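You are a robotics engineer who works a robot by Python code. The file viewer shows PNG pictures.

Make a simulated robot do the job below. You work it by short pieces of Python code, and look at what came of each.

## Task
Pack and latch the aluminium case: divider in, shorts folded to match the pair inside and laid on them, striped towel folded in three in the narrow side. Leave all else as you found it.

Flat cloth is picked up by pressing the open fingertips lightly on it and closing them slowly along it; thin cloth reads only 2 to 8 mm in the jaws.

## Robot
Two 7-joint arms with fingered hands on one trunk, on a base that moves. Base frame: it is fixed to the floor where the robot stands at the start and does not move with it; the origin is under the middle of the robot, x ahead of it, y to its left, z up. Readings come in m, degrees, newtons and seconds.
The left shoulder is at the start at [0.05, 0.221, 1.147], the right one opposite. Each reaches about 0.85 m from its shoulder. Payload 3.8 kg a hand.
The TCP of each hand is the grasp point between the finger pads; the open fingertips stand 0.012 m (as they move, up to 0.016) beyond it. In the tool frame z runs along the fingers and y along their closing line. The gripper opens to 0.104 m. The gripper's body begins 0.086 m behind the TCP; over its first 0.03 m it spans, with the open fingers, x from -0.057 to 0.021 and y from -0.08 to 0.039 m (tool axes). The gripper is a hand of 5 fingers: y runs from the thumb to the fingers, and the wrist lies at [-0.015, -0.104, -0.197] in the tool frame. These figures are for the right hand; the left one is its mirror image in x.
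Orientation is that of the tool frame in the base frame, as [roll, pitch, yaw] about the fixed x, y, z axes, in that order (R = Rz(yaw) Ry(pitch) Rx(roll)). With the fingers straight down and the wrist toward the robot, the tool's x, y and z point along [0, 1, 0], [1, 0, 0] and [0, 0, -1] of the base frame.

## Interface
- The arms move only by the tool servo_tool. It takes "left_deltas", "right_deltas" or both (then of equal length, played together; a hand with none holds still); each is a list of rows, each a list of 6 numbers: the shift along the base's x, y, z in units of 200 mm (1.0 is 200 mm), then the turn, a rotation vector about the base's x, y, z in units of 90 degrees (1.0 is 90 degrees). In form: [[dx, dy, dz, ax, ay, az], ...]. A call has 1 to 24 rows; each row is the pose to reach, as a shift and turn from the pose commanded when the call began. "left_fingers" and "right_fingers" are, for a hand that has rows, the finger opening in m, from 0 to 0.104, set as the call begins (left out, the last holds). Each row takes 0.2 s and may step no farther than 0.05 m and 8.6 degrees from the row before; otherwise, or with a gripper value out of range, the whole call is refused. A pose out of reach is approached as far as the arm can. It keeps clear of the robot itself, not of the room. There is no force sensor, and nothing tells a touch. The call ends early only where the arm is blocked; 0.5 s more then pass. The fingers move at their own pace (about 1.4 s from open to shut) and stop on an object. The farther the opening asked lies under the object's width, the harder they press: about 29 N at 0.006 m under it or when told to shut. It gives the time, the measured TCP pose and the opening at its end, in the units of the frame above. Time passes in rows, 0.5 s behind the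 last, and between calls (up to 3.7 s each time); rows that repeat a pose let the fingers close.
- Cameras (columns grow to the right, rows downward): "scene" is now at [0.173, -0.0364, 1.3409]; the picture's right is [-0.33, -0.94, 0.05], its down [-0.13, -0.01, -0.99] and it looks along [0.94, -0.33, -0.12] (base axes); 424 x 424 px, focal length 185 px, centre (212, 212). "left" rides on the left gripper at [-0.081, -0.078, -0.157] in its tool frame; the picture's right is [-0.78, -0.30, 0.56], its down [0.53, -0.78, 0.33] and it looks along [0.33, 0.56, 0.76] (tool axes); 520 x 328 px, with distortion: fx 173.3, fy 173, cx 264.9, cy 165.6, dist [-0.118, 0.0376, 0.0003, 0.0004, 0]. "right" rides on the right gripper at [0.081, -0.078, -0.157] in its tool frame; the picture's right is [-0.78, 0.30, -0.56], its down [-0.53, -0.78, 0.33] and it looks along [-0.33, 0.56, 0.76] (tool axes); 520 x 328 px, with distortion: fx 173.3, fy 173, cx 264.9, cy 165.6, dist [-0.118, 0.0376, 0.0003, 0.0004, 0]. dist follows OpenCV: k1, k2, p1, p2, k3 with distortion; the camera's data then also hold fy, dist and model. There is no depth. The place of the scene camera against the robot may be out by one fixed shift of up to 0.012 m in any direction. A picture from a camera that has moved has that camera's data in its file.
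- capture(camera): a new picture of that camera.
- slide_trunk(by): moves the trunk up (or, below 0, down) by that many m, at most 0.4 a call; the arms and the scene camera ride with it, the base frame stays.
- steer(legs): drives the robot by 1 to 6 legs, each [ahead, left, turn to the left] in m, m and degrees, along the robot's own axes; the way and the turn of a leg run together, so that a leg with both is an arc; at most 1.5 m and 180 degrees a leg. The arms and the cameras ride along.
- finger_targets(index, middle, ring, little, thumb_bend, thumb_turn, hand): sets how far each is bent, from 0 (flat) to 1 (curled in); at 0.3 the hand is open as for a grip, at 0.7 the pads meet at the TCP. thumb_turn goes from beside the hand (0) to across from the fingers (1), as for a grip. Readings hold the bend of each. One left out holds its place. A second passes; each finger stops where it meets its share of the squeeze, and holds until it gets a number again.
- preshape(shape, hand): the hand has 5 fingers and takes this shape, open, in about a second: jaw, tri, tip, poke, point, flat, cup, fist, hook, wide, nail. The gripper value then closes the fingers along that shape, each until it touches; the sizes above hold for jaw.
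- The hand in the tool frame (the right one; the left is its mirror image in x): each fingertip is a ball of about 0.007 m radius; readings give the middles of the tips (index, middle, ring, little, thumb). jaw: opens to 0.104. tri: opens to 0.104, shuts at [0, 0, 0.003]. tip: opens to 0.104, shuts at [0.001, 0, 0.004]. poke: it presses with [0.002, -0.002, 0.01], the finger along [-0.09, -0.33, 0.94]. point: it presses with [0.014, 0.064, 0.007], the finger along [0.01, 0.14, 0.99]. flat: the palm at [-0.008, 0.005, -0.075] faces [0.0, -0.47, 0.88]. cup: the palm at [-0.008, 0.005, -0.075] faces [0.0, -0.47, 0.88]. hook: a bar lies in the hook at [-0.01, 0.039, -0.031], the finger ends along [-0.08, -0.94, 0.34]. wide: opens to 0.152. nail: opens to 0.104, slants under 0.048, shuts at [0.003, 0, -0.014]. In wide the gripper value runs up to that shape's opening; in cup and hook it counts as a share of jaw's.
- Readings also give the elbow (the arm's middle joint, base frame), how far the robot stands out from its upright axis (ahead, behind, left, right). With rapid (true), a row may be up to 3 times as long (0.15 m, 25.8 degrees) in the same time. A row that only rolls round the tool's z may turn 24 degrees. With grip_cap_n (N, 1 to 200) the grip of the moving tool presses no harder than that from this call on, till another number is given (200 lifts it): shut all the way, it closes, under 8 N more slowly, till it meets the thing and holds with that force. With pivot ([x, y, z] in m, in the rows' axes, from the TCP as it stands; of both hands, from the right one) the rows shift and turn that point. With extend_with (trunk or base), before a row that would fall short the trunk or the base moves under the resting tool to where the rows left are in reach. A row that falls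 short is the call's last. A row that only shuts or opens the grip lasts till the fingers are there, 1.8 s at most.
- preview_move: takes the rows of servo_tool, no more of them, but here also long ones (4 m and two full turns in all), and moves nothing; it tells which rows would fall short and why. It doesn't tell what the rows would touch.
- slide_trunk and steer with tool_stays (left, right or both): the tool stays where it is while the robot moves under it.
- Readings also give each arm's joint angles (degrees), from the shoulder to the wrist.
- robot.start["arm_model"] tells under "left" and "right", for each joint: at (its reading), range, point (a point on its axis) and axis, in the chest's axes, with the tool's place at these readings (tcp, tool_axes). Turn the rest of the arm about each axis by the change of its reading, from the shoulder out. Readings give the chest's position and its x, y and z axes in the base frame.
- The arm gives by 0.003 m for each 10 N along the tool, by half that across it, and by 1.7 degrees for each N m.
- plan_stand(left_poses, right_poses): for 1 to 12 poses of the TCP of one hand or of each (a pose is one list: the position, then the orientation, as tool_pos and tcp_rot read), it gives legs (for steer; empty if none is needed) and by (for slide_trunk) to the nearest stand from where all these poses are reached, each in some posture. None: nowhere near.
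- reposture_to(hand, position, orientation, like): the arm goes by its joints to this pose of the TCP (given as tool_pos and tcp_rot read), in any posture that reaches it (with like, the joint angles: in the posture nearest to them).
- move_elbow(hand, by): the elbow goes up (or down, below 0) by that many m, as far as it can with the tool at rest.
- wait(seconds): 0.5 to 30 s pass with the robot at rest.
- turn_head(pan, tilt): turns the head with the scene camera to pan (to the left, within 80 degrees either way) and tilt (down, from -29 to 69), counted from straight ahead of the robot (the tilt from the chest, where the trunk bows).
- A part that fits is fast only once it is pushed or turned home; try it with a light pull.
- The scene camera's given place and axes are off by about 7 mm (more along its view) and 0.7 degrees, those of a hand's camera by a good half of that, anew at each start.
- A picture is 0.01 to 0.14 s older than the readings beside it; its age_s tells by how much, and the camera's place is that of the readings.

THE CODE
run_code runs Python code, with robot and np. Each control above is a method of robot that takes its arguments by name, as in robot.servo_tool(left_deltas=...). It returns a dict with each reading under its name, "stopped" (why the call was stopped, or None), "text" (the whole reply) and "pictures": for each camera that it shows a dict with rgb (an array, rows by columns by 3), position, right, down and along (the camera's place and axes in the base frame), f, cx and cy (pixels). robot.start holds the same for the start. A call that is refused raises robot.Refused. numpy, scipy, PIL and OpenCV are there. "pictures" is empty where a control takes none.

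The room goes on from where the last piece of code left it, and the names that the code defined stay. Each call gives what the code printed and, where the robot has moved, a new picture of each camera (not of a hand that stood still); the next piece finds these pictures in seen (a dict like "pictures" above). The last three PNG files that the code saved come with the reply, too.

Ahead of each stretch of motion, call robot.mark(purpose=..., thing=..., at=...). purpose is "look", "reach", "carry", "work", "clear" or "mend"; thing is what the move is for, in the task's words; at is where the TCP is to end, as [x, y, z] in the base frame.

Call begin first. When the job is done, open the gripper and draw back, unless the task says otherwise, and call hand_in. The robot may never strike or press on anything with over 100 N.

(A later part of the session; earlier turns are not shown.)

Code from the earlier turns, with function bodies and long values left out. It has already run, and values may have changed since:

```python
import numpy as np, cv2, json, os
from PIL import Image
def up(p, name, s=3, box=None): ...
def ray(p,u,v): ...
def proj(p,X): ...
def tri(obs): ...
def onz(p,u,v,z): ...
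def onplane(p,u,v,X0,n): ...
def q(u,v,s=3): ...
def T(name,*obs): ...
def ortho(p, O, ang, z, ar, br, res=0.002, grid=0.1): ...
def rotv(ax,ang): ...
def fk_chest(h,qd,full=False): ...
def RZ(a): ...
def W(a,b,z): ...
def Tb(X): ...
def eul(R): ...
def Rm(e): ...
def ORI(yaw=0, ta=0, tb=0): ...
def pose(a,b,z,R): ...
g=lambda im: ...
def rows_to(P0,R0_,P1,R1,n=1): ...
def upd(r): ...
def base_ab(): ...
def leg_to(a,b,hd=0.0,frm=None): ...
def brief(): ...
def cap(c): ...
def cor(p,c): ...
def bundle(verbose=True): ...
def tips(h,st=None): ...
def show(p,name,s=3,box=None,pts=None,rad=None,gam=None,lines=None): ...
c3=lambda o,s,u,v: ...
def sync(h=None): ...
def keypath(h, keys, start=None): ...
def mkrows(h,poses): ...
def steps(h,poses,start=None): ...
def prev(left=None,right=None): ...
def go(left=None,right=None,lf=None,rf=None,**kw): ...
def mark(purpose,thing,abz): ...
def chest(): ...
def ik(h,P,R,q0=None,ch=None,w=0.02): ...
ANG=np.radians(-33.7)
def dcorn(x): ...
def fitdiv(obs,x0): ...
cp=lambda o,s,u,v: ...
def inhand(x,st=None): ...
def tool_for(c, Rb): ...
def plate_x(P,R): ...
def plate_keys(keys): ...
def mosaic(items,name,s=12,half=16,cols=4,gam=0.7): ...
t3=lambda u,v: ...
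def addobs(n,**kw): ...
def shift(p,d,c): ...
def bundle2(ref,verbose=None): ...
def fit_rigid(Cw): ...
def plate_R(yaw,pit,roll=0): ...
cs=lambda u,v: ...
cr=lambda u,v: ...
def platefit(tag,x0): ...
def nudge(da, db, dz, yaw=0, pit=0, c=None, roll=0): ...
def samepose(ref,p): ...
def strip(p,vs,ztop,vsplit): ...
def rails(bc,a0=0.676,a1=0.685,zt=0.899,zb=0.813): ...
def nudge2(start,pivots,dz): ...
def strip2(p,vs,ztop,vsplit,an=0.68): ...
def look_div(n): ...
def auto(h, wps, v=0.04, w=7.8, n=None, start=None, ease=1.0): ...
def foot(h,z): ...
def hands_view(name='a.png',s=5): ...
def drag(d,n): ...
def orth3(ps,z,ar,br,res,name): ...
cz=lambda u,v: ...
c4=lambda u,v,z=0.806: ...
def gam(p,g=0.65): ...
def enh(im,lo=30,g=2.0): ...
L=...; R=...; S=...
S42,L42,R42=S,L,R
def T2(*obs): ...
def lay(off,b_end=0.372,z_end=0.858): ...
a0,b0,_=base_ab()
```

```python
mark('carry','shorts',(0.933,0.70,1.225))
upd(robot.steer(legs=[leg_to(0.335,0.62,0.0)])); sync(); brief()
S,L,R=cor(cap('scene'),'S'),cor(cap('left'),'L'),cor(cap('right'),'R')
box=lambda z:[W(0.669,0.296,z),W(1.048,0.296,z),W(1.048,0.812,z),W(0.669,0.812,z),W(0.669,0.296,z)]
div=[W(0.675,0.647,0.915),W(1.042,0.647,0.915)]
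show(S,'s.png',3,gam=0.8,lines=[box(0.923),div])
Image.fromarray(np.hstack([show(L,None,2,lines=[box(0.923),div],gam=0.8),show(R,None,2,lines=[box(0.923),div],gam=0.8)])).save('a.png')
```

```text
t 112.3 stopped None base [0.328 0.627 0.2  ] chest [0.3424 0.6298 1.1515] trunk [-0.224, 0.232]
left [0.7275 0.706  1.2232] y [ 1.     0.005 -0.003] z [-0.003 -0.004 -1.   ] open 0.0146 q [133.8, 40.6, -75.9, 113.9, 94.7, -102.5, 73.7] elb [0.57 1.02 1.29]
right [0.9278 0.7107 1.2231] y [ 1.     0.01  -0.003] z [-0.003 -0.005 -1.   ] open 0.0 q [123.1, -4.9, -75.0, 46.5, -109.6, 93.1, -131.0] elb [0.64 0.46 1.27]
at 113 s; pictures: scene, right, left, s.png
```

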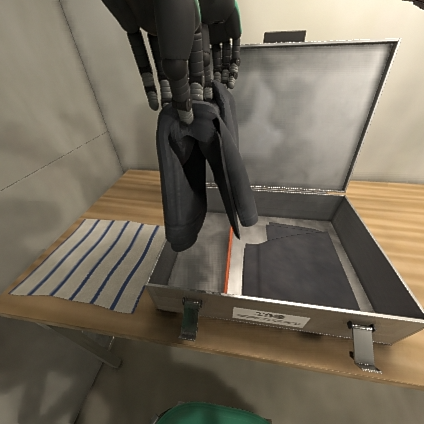

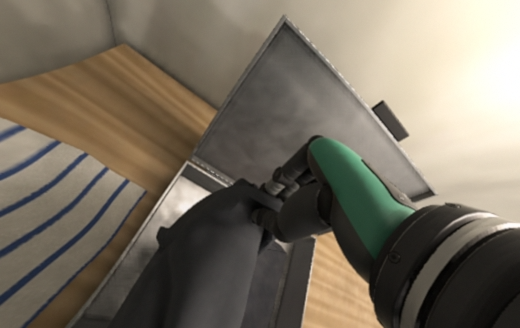

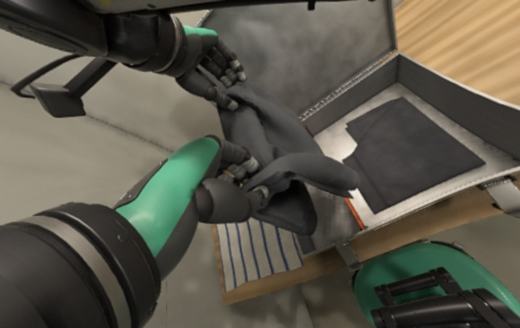

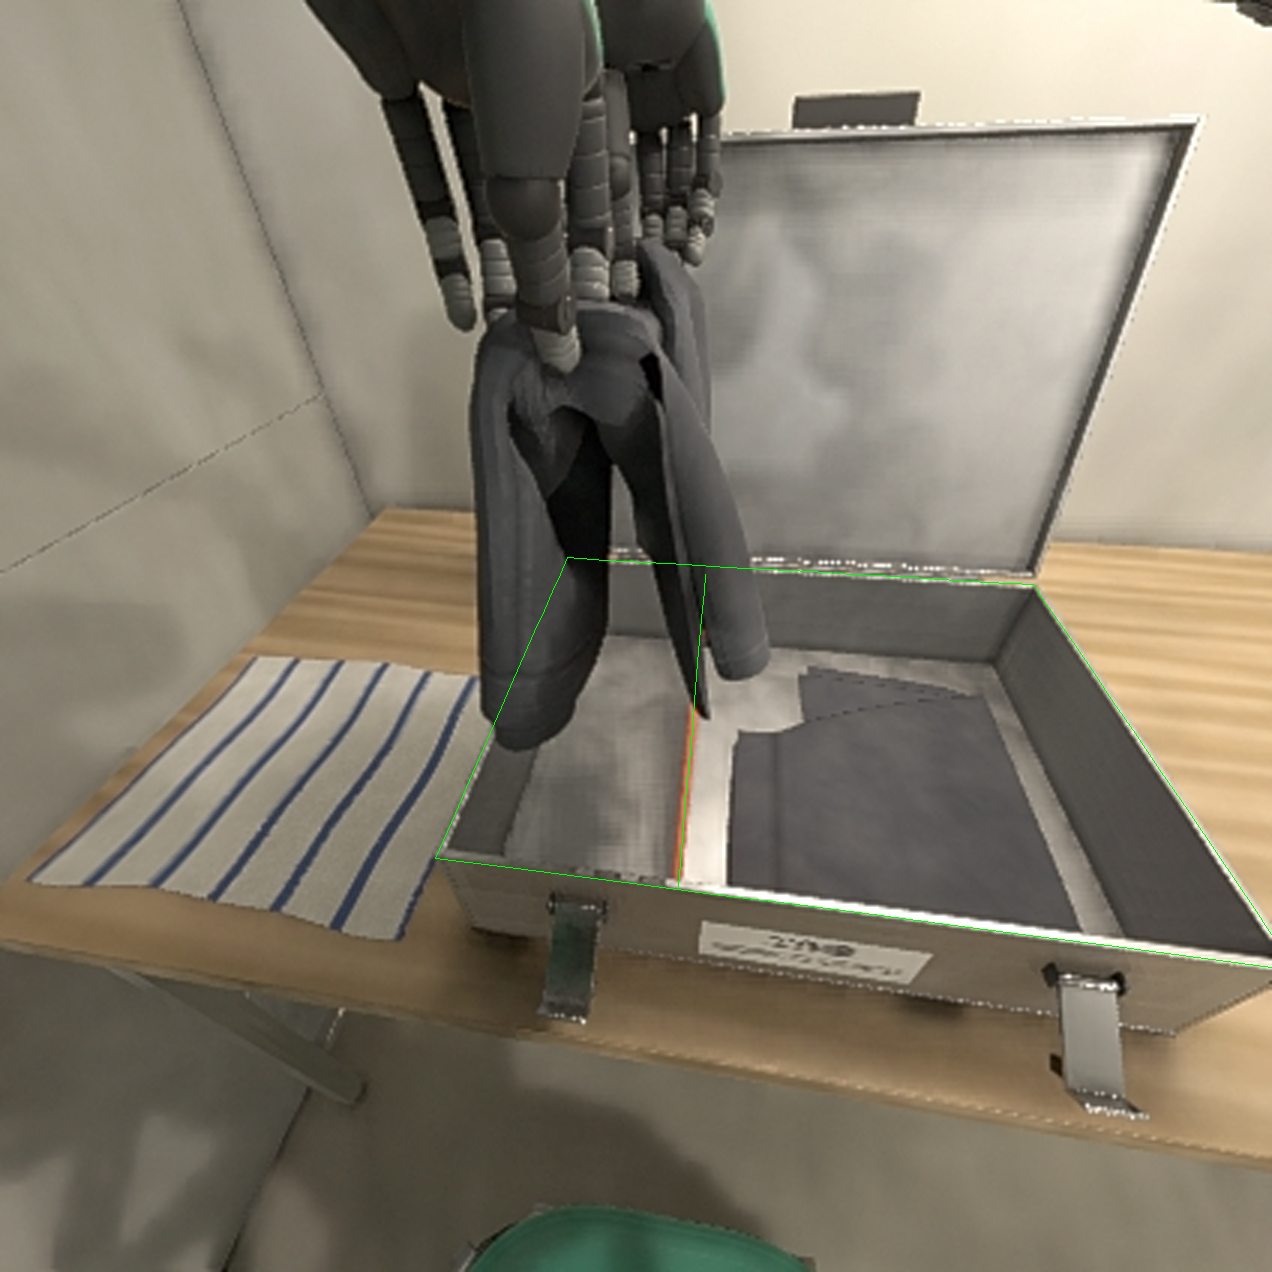

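```python
mark('carry','shorts',(0.937,0.375,0.86))
wl=[((0.731,0.752,1.14),None),((0.731,0.752,1.075),None),((0.731,0.70,1.04),None),((0.731,0.62,1.02),None),((0.732,0.52,0.965),ORI(0,0,4))]
wr=[((p[0]+0.202,p[1]+0.003,p[2]),ORI()) for p,_ in wl]
l=auto('left',wl,v=0.027); r_=auto('right',wr,n=len(l))
rr=prev(l,r_); print(len(l), [round(np.linalg.norm(a[0]-b[0]),3) for a,b in zip(l,r_)])
if 'every row is in reach' in rr['text']:
    r=go(l,r_); brief()
    S,L,R=cor(cap('scene'),'S'),cor(cap('left'),'L'),cor(cap('right'),'R')
    show(S,'s.png',5,(140,130,424,370),gam=0.8)
    Image.fromarray(np.hstack([show(L,None,2,gam=0.8),show(R,None,2,gam=0.8)])).save('a.png')
```

```text
left steps (np.float64(0.0265), np.float64(1.25))
right steps (np.float64(0.0265), np.float64(0.26))
every row is in reach
17 [np.float64(0.201), np.float64(0.201), np.float64(0.202), np.float64(0.202), np.float64(0.202), np.float64(0.202), np.float64(0.202), np.float64(0.202), np.float64(0.202), np.float64(0.202), np.float64(0.202), np.float64(0.202), np.float64(0.202), np.float64(0.202), np.float64(0.202), np.float64(0.202), np.float64(0.202)]
left err mm [-0.3  0.7  0.4] deg [ 0.2 -0.2  0.2] open 0.0144
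right err mm [ 0.1 -3.6  0.6] deg [0.3 0.4 0.1] open 0.0
t 117.1 stopped None base [0.328 0.627 0.2  ] chest [0.3425 0.6282 1.1525] trunk [-0.224, 0.232]
left [0.7317 0.5207 0.9654] y [ 0.998  0.004 -0.066] z [-0.066  0.003 -0.998] open 0.0144 q [110.0, 7.8, -95.0, 109.0, 67.6, -89.8, 102.0] elb [0.67 0.86 1.21]
right [0.9341 0.5194 0.9656] y [ 1.     0.002 -0.007] z [-0.007  0.005 -1.   ] open 0.0 q [103.9, 39.7, -94.6, 97.0, -118.0, 69.8, -116.2] elb [0.63 0.25 1.17]
at 118 s; pictures: scene, right, left, s.png
```

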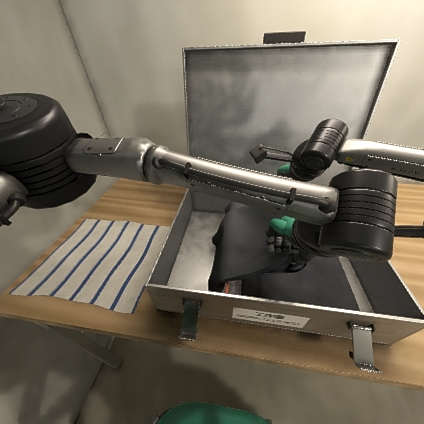

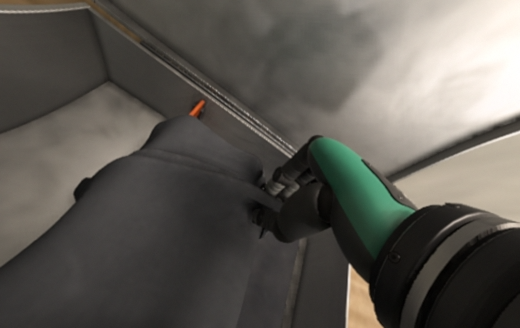

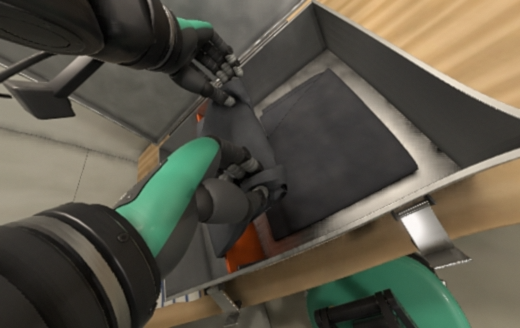

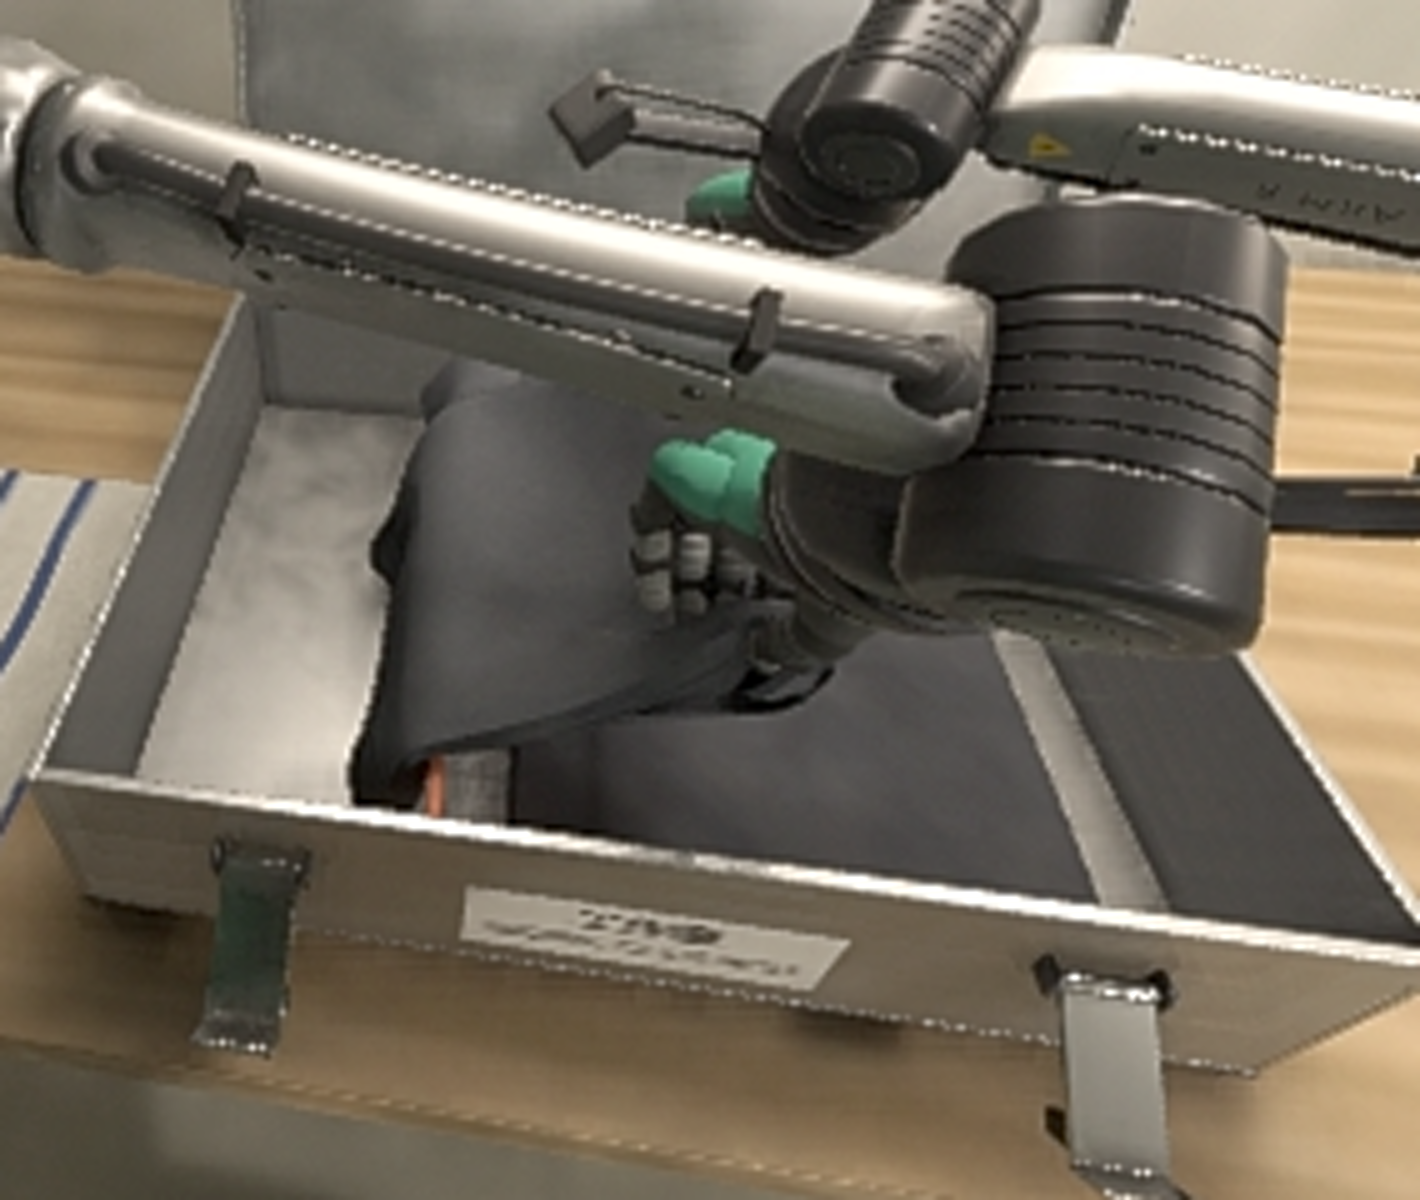

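```python
wl=[((0.733,0.45,0.905),ORI(0,-4,8)),((0.734,0.40,0.875),ORI(0,-9,10)),((0.734,0.368,0.866),ORI(0,-12,10))]
wr=[((0.936,0.453,0.905),ORI(0,-5,0)),((0.937,0.403,0.875),ORI(0,-10,0)),((0.937,0.371,0.866),ORI(0,-12,0))]
l=auto('left',wl,v=0.022); r_=auto('right',wr,n=len(l))
rr=prev(l,r_); print(len(l))
if 'every row is in reach' in rr['text']:
    r=go(l,r_); brief()
    S,L,R=cor(cap('scene'),'S'),cor(cap('left'),'L'),cor(cap('right'),'R')
    show(S,'s.png',5,(140,130,424,370),gam=0.8)
    Image.fromarray(np.vstack([show(L,None,3,(0,60,520,328),gam=0.65),show(R,None,3,(0,60,520,328),gam=0.65)])).save('a.png')
```

```text
left steps (np.float64(0.0205), np.float64(2.02))
right steps (np.float64(0.0205), np.float64(1.89))
every row is in reach
10
left err mm [3.2 1.1 2.6] deg [ 0.4 -0.2  0.2] open 0.0145
right err mm [-2.3 -1.1  0.5] deg [ 0.3  0.4 -0.1] open 0.0
t 121.8 stopped None base [0.328 0.627 0.2  ] chest [0.3426 0.628  1.152 ] trunk [-0.224, 0.232]
left [0.7372 0.3691 0.8686] y [ 0.985  0.005 -0.17 ] z [-0.166 -0.201 -0.965] open 0.0145 q [87.0, -14.0, -92.8, 78.5, 51.1, -80.2, 100.7] elb [0.65 0.75 1.09]
right [0.9347 0.3699 0.8665] y [ 1.    -0.001 -0.007] z [-0.007 -0.203 -0.979] open 0.0 q [97.7, 53.0, -102.8, 97.0, -129.5, 61.3, -125.3] elb [0.58 0.19 1.14]
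at 122 s; pictures: scene, right, left, s.png, a.png
```

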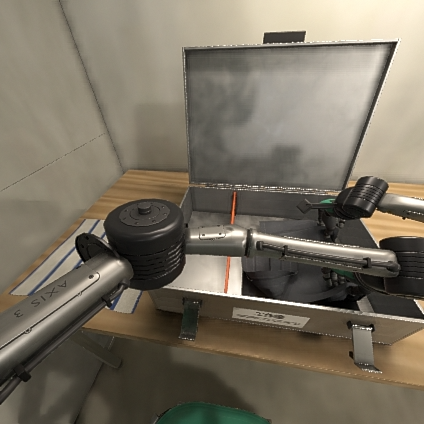

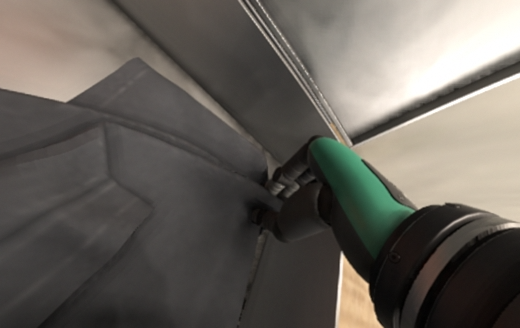

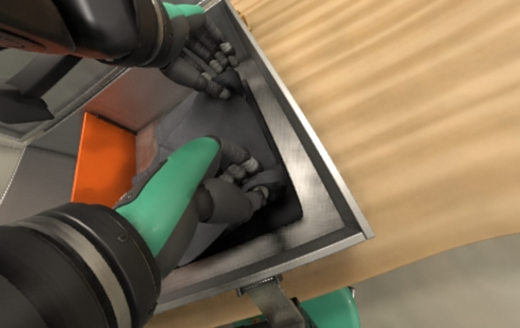

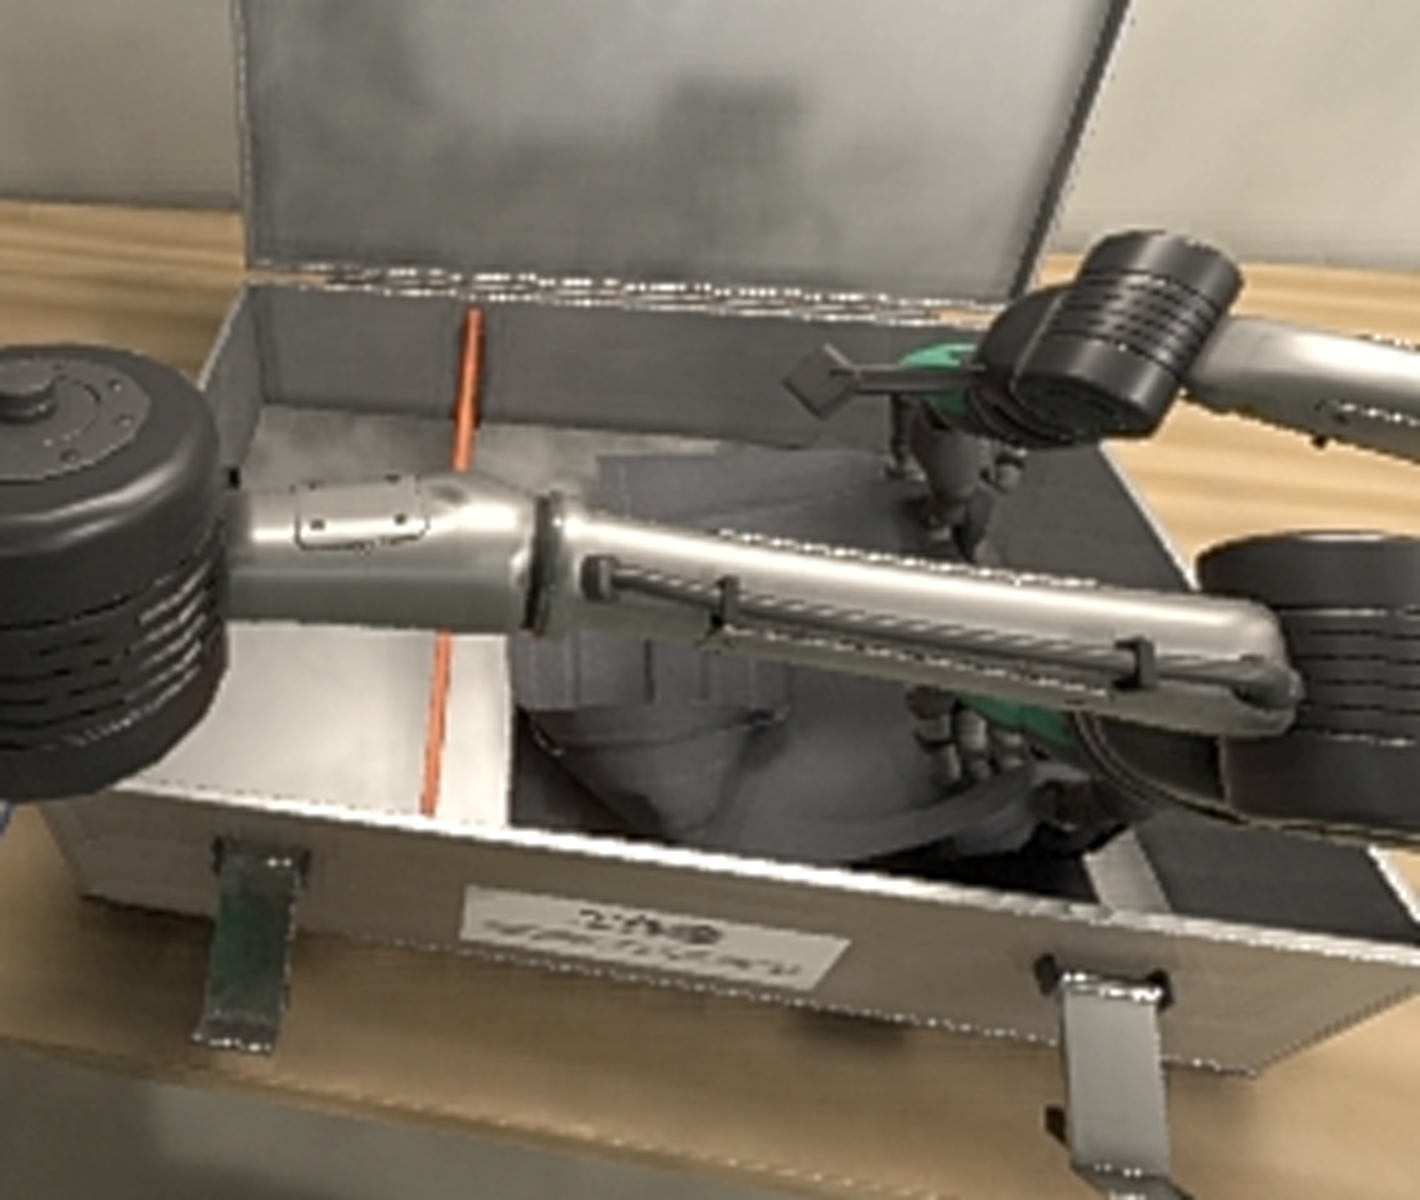

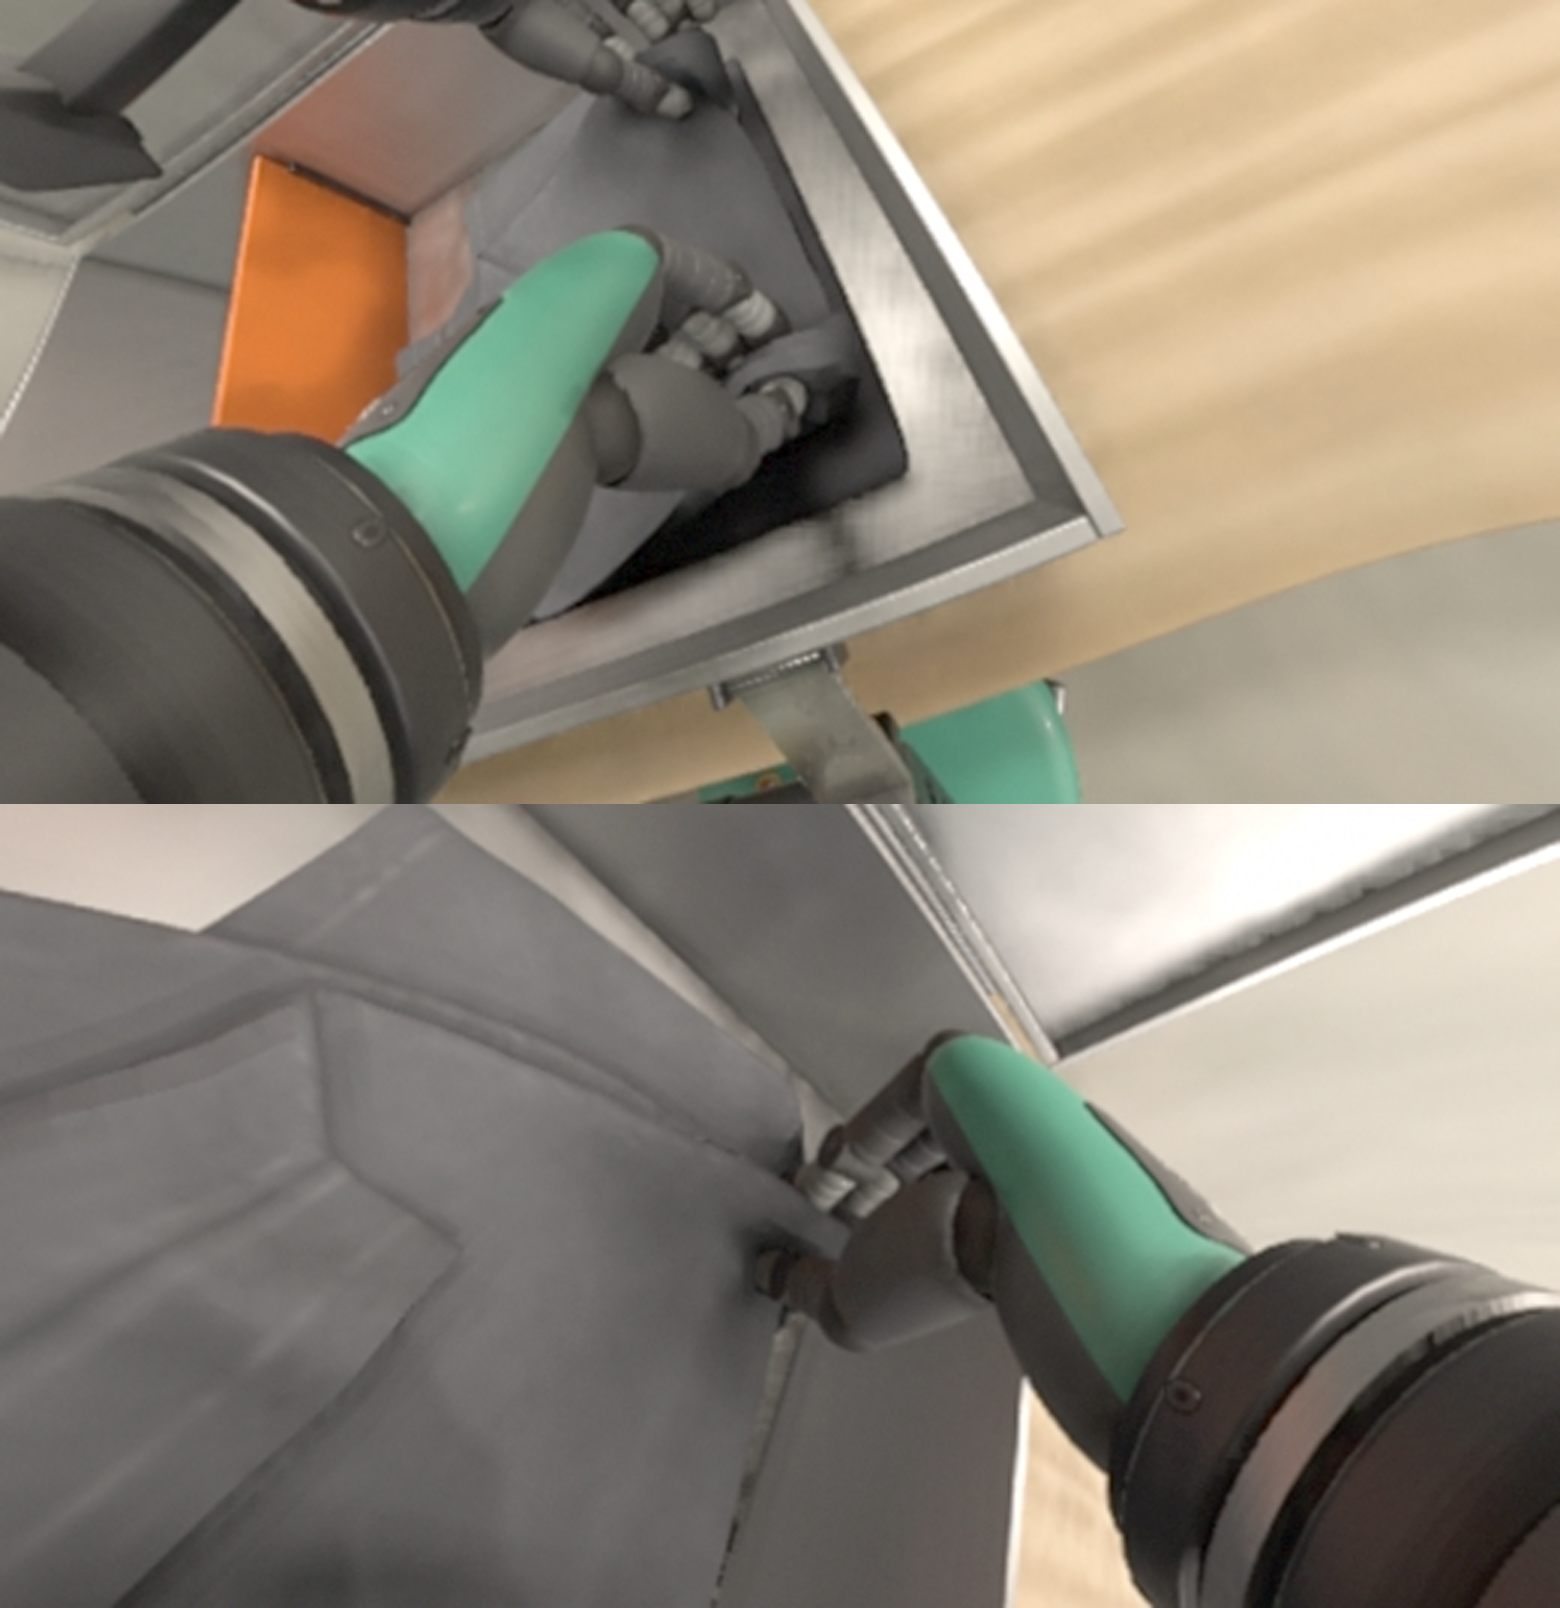

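```python
def avg(cam,c,n=5):
    p=cor(cap(cam),c); p['rgb']=np.mean([cap(cam)['rgb'].astype(float) for _ in range(n)],0).astype(np.uint8); return p
S,L,R=avg('scene','S'),avg('left','L'),avg('right','R'); S43,L43,R43=S,L,R
ims=[enh(ortho(p,(0,0),ANG,0.835,(0.66,1.07),(0.28,0.68),0.0007,0.05),30,2.4) for p in (S,R,L)]
Image.fromarray(np.hstack(ims)).save('b.png')
Image.fromarray(enh(show(R,None,5,(0,40,320,328)),45,3.2)).save('a.png')
Image.fromarray(enh(show(S,None,12,(230,210,370,315)),25,3.0)).save('c.png')
```

```text
at 122 s; pictures: b.png, a.png, c.png
```

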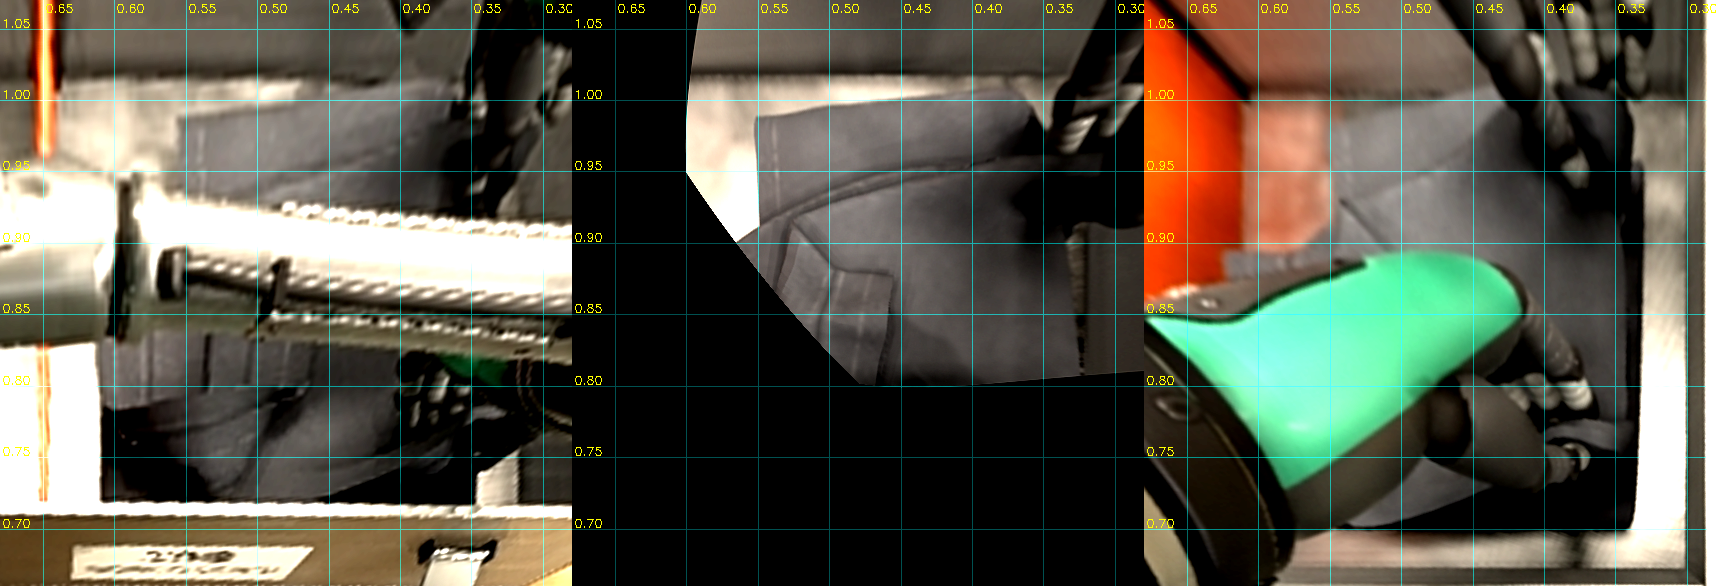

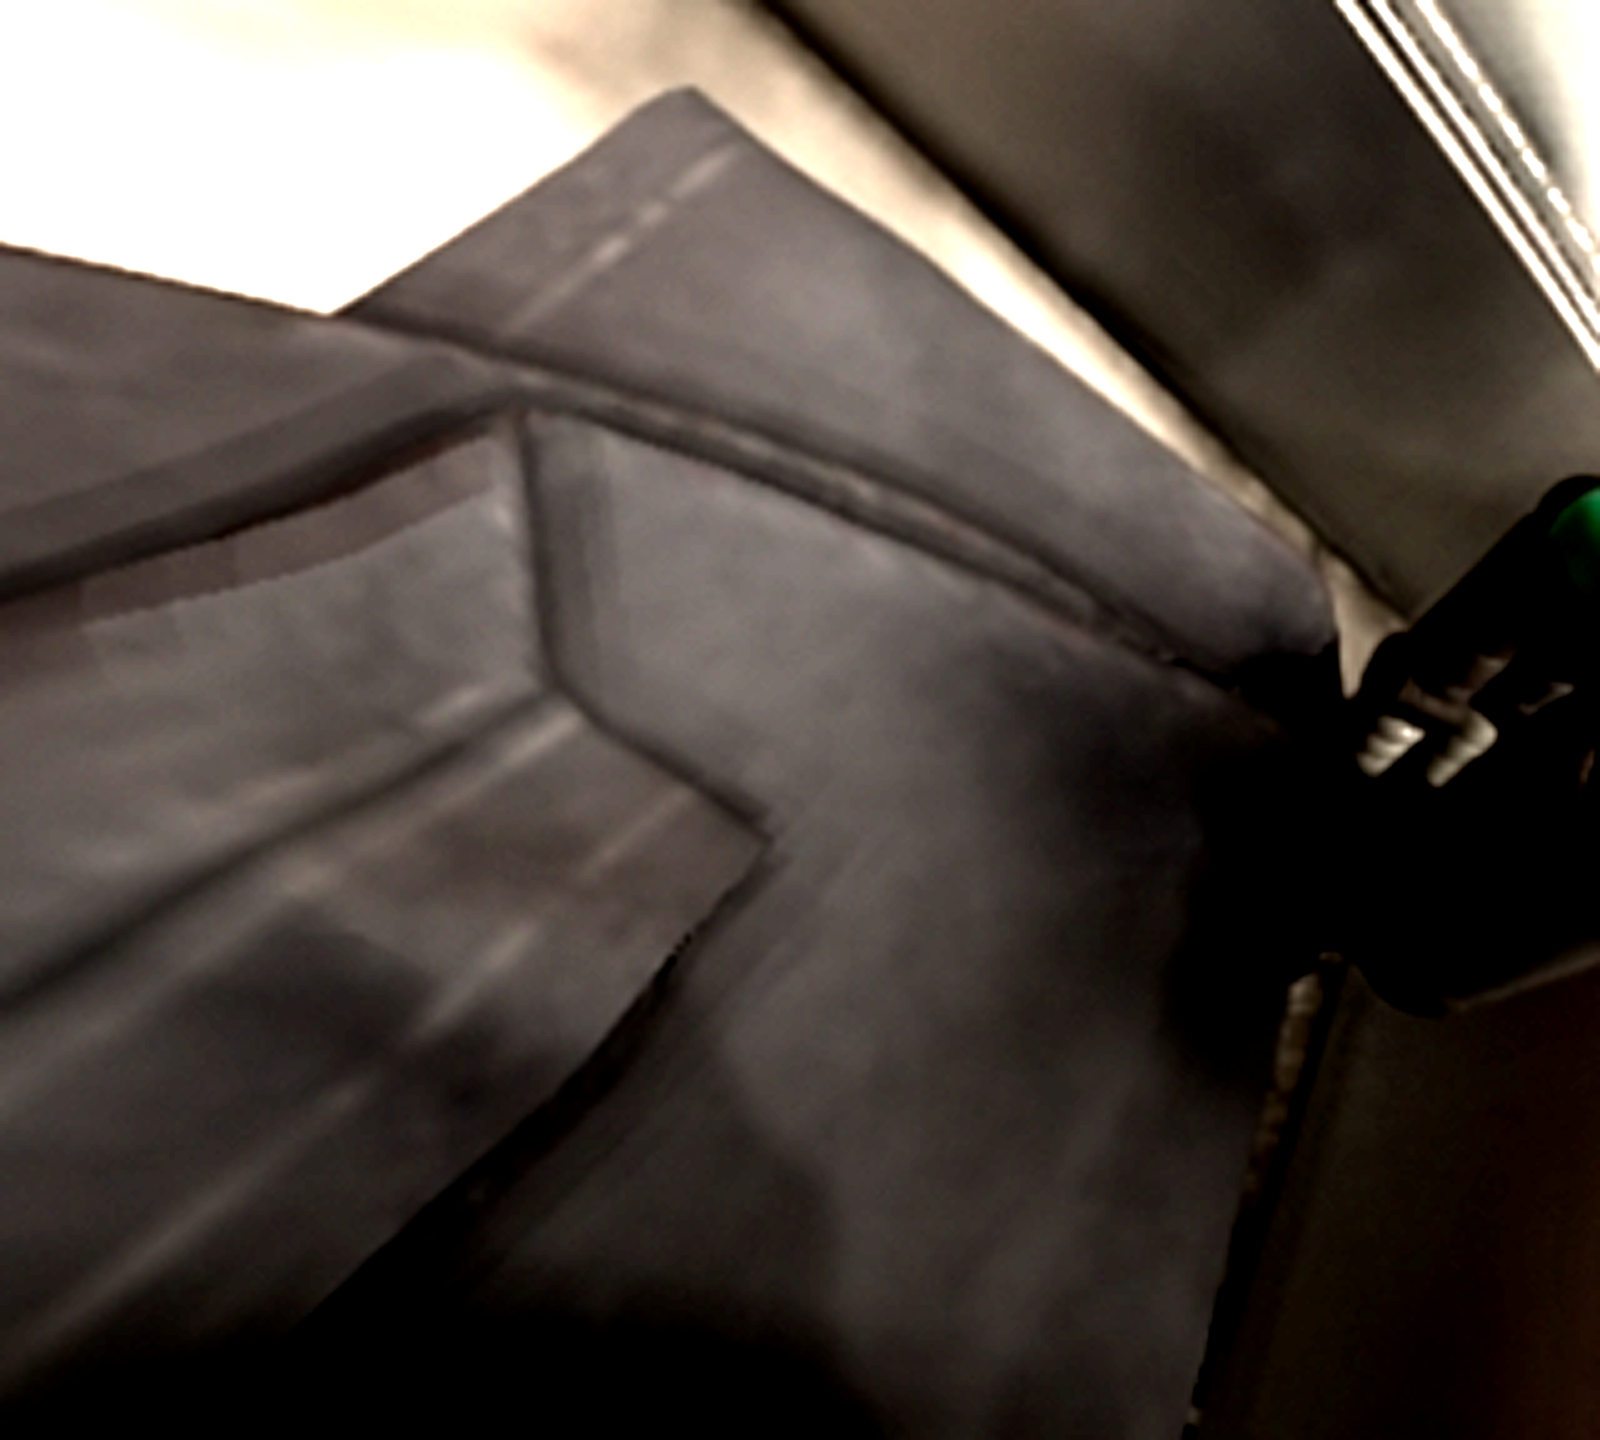

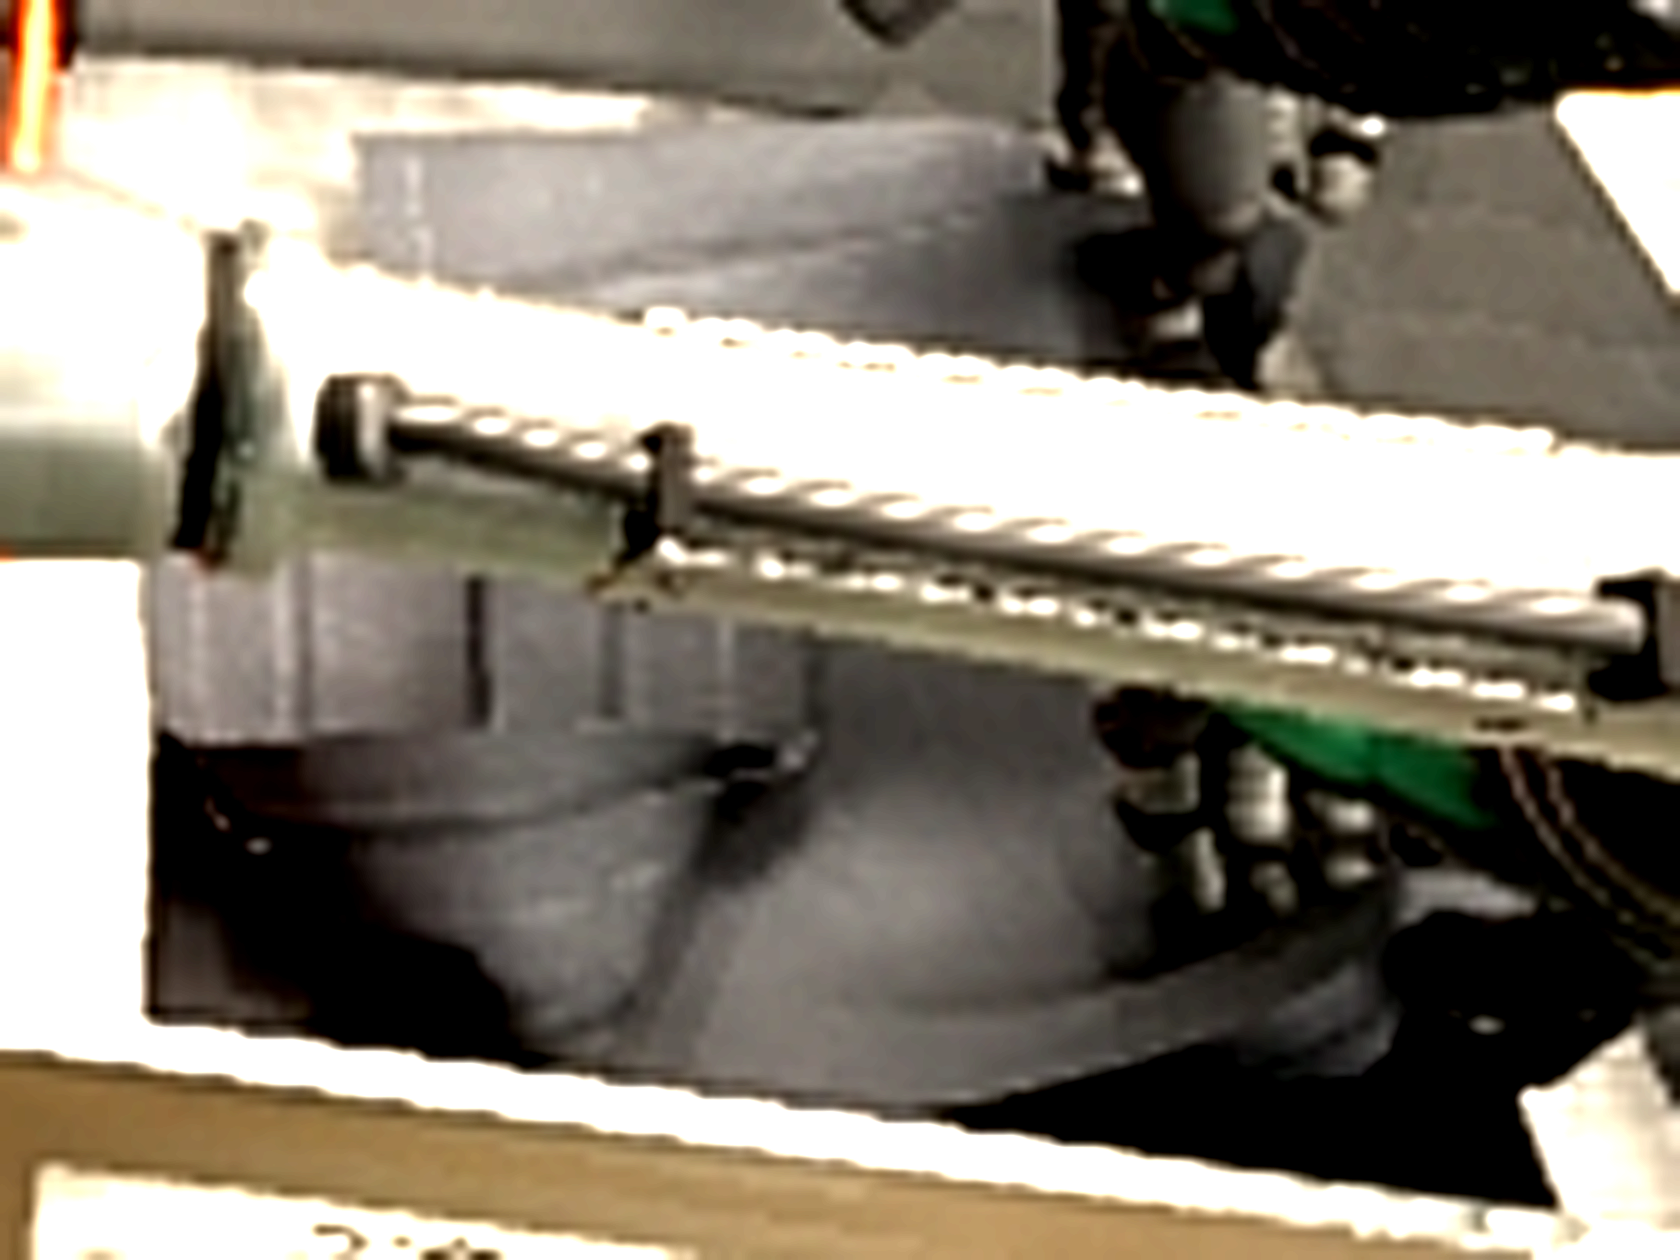

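```python
mark('clear','shorts',(0.93,0.40,0.98))
l=keypath('left',[(2,(0.734,0.366,0.857),None),(4,(0.734,0.366,0.857),None)])
r_=keypath('right',[(2,(0.937,0.369,0.857),None),(4,(0.937,0.369,0.857),None)])
rr=prev(l,r_)
r=go(l,r_,lf=0.042,rf=0.046)
print(Tb(tips('left')),Tb(tips('right')))
hands_view();
```

```text
left steps (np.float64(0.0052), np.float64(0.0))
right steps (np.float64(0.0052), np.float64(0.0))
every row is in reach
left err mm [ 0.4 -2.2  0.9] deg [ 0.2 -0.1  0. ] open 0.0431
right err mm [-0.6 -1.2  1.6] deg [ 0.2  0.2 -0.1] open 0.0453
[[0.7621 0.3577 0.8497]
 [0.7614 0.374  0.8466]
 [0.7605 0.3906 0.8475]
 [0.7644 0.4067 0.8558]
 [0.7057 0.3636 0.86  ]] [[0.9667 0.3724 0.8533]
 [0.9664 0.3562 0.8572]
 [0.9664 0.3411 0.8643]
 [0.9682 0.3287 0.879 ]
 [0.9053 0.3668 0.856 ]]
at 123 s; pictures: scene, right, left, a.png
```

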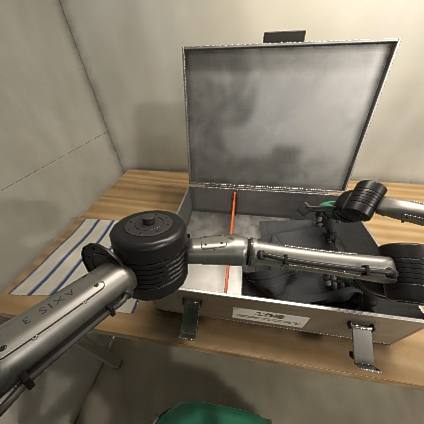

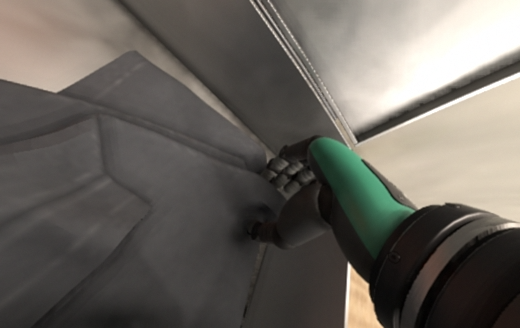

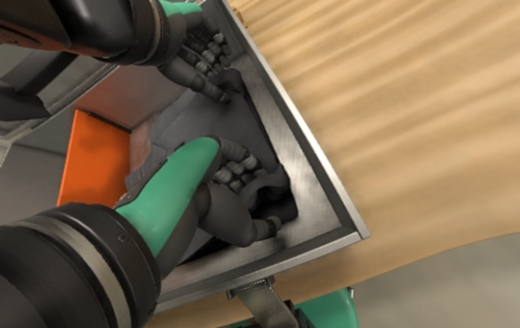

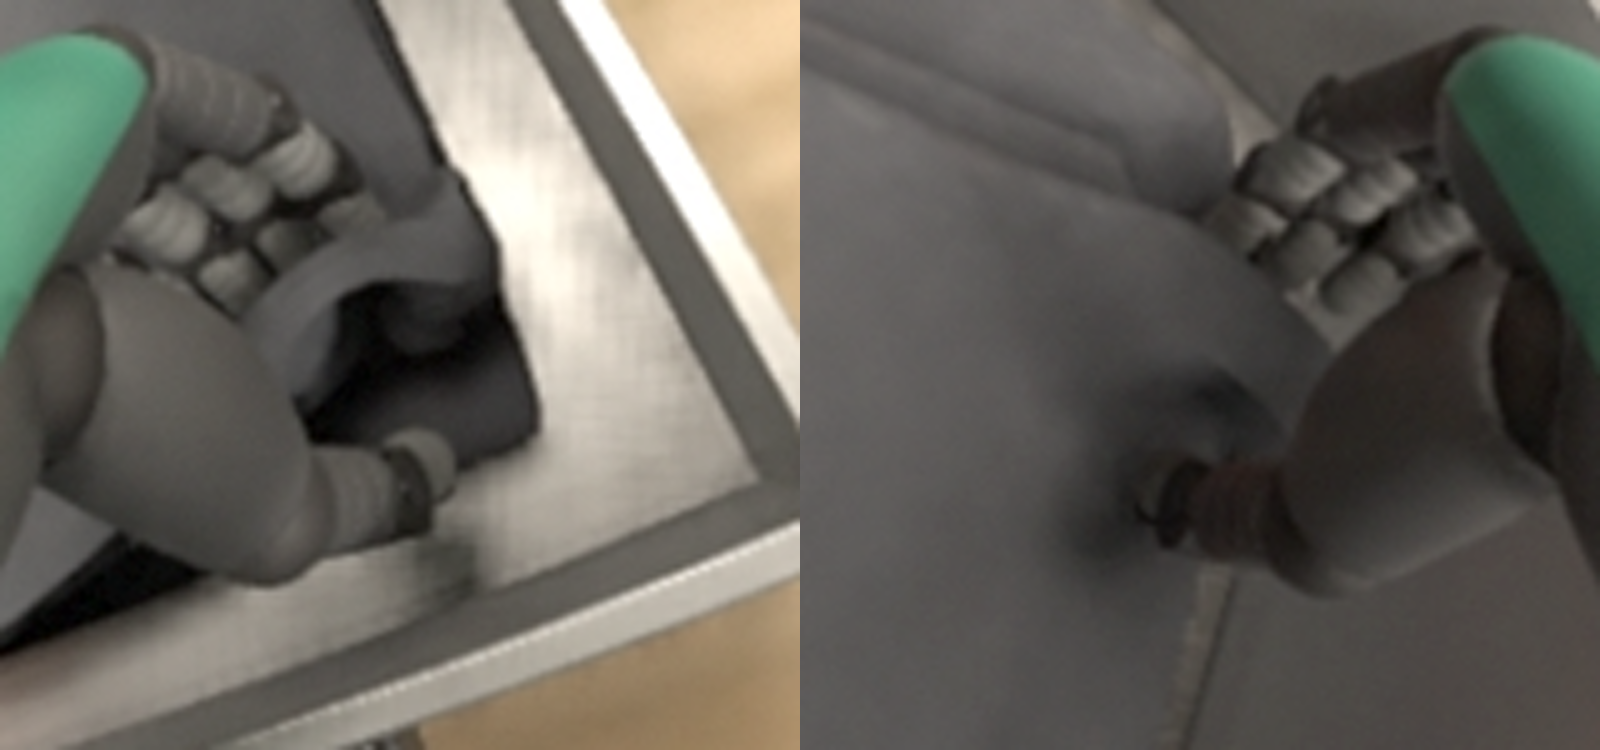

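```python
l=auto('left',[((0.738,0.375,0.91),None),((0.75,0.45,0.99),ORI(0,-6,5)),((0.78,0.74,1.05),ORI())],v=0.042)
r_=keypath('right',[(2,(0.935,0.374,0.895),None),(len(l),(0.90,0.39,0.99),ORI())])
rr=prev(l,r_)
r=go(l,r_); brief()
S,L,R=avg('scene','S'),avg('left','L'),avg('right','R'); S44,L44,R44=S,L,R
ims=[enh(ortho(p,(0,0),ANG,0.835,(0.66,1.07),(0.28,0.68),0.0007,0.05),25,2.2) for p in (S,R,L)]
Image.fromarray(np.hstack(ims)).save('b.png')
Image.fromarray(enh(show(R,None,5,(40,80,340,328)),30,2.6)).save('a.png')
Image.fromarray(enh(show(S,None,12,(230,210,370,315)),25,2.6)).save('c.png')
```

```text
left steps (np.float64(0.0389), np.float64(3.37))
right steps (np.float64(0.0201), np.float64(1.55))
every row is in reach
left err mm [-0.1 -2.8  2.2] deg [-0.   0.2  0.1] open 0.0427
right err mm [ 0.5 -2.4  0.6] deg [-0. -0. -0.] open 0.046
t 126.0 stopped None base [0.328 0.627 0.2  ] chest [0.3419 0.628  1.1508] trunk [-0.224, 0.232]
left [0.7799 0.7372 1.0522] y [ 1.     0.002 -0.003] z [-0.003 -0.    -1.   ] open 0.0427 q [109.3, 51.8, -81.8, 127.9, 70.3, -89.8, 74.7] elb [0.58 1.06 1.19]
right [0.9005 0.3876 0.9906] y [ 1. -0.  0.] z [ 0. -0. -1.] open 0.046 q [106.8, 62.6, -93.4, 107.3, -112.4, 67.5, -129.9] elb [0.54 0.16 1.17]
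at 126 s; pictures: scene, right, left, b.png, a.png, c.png
```

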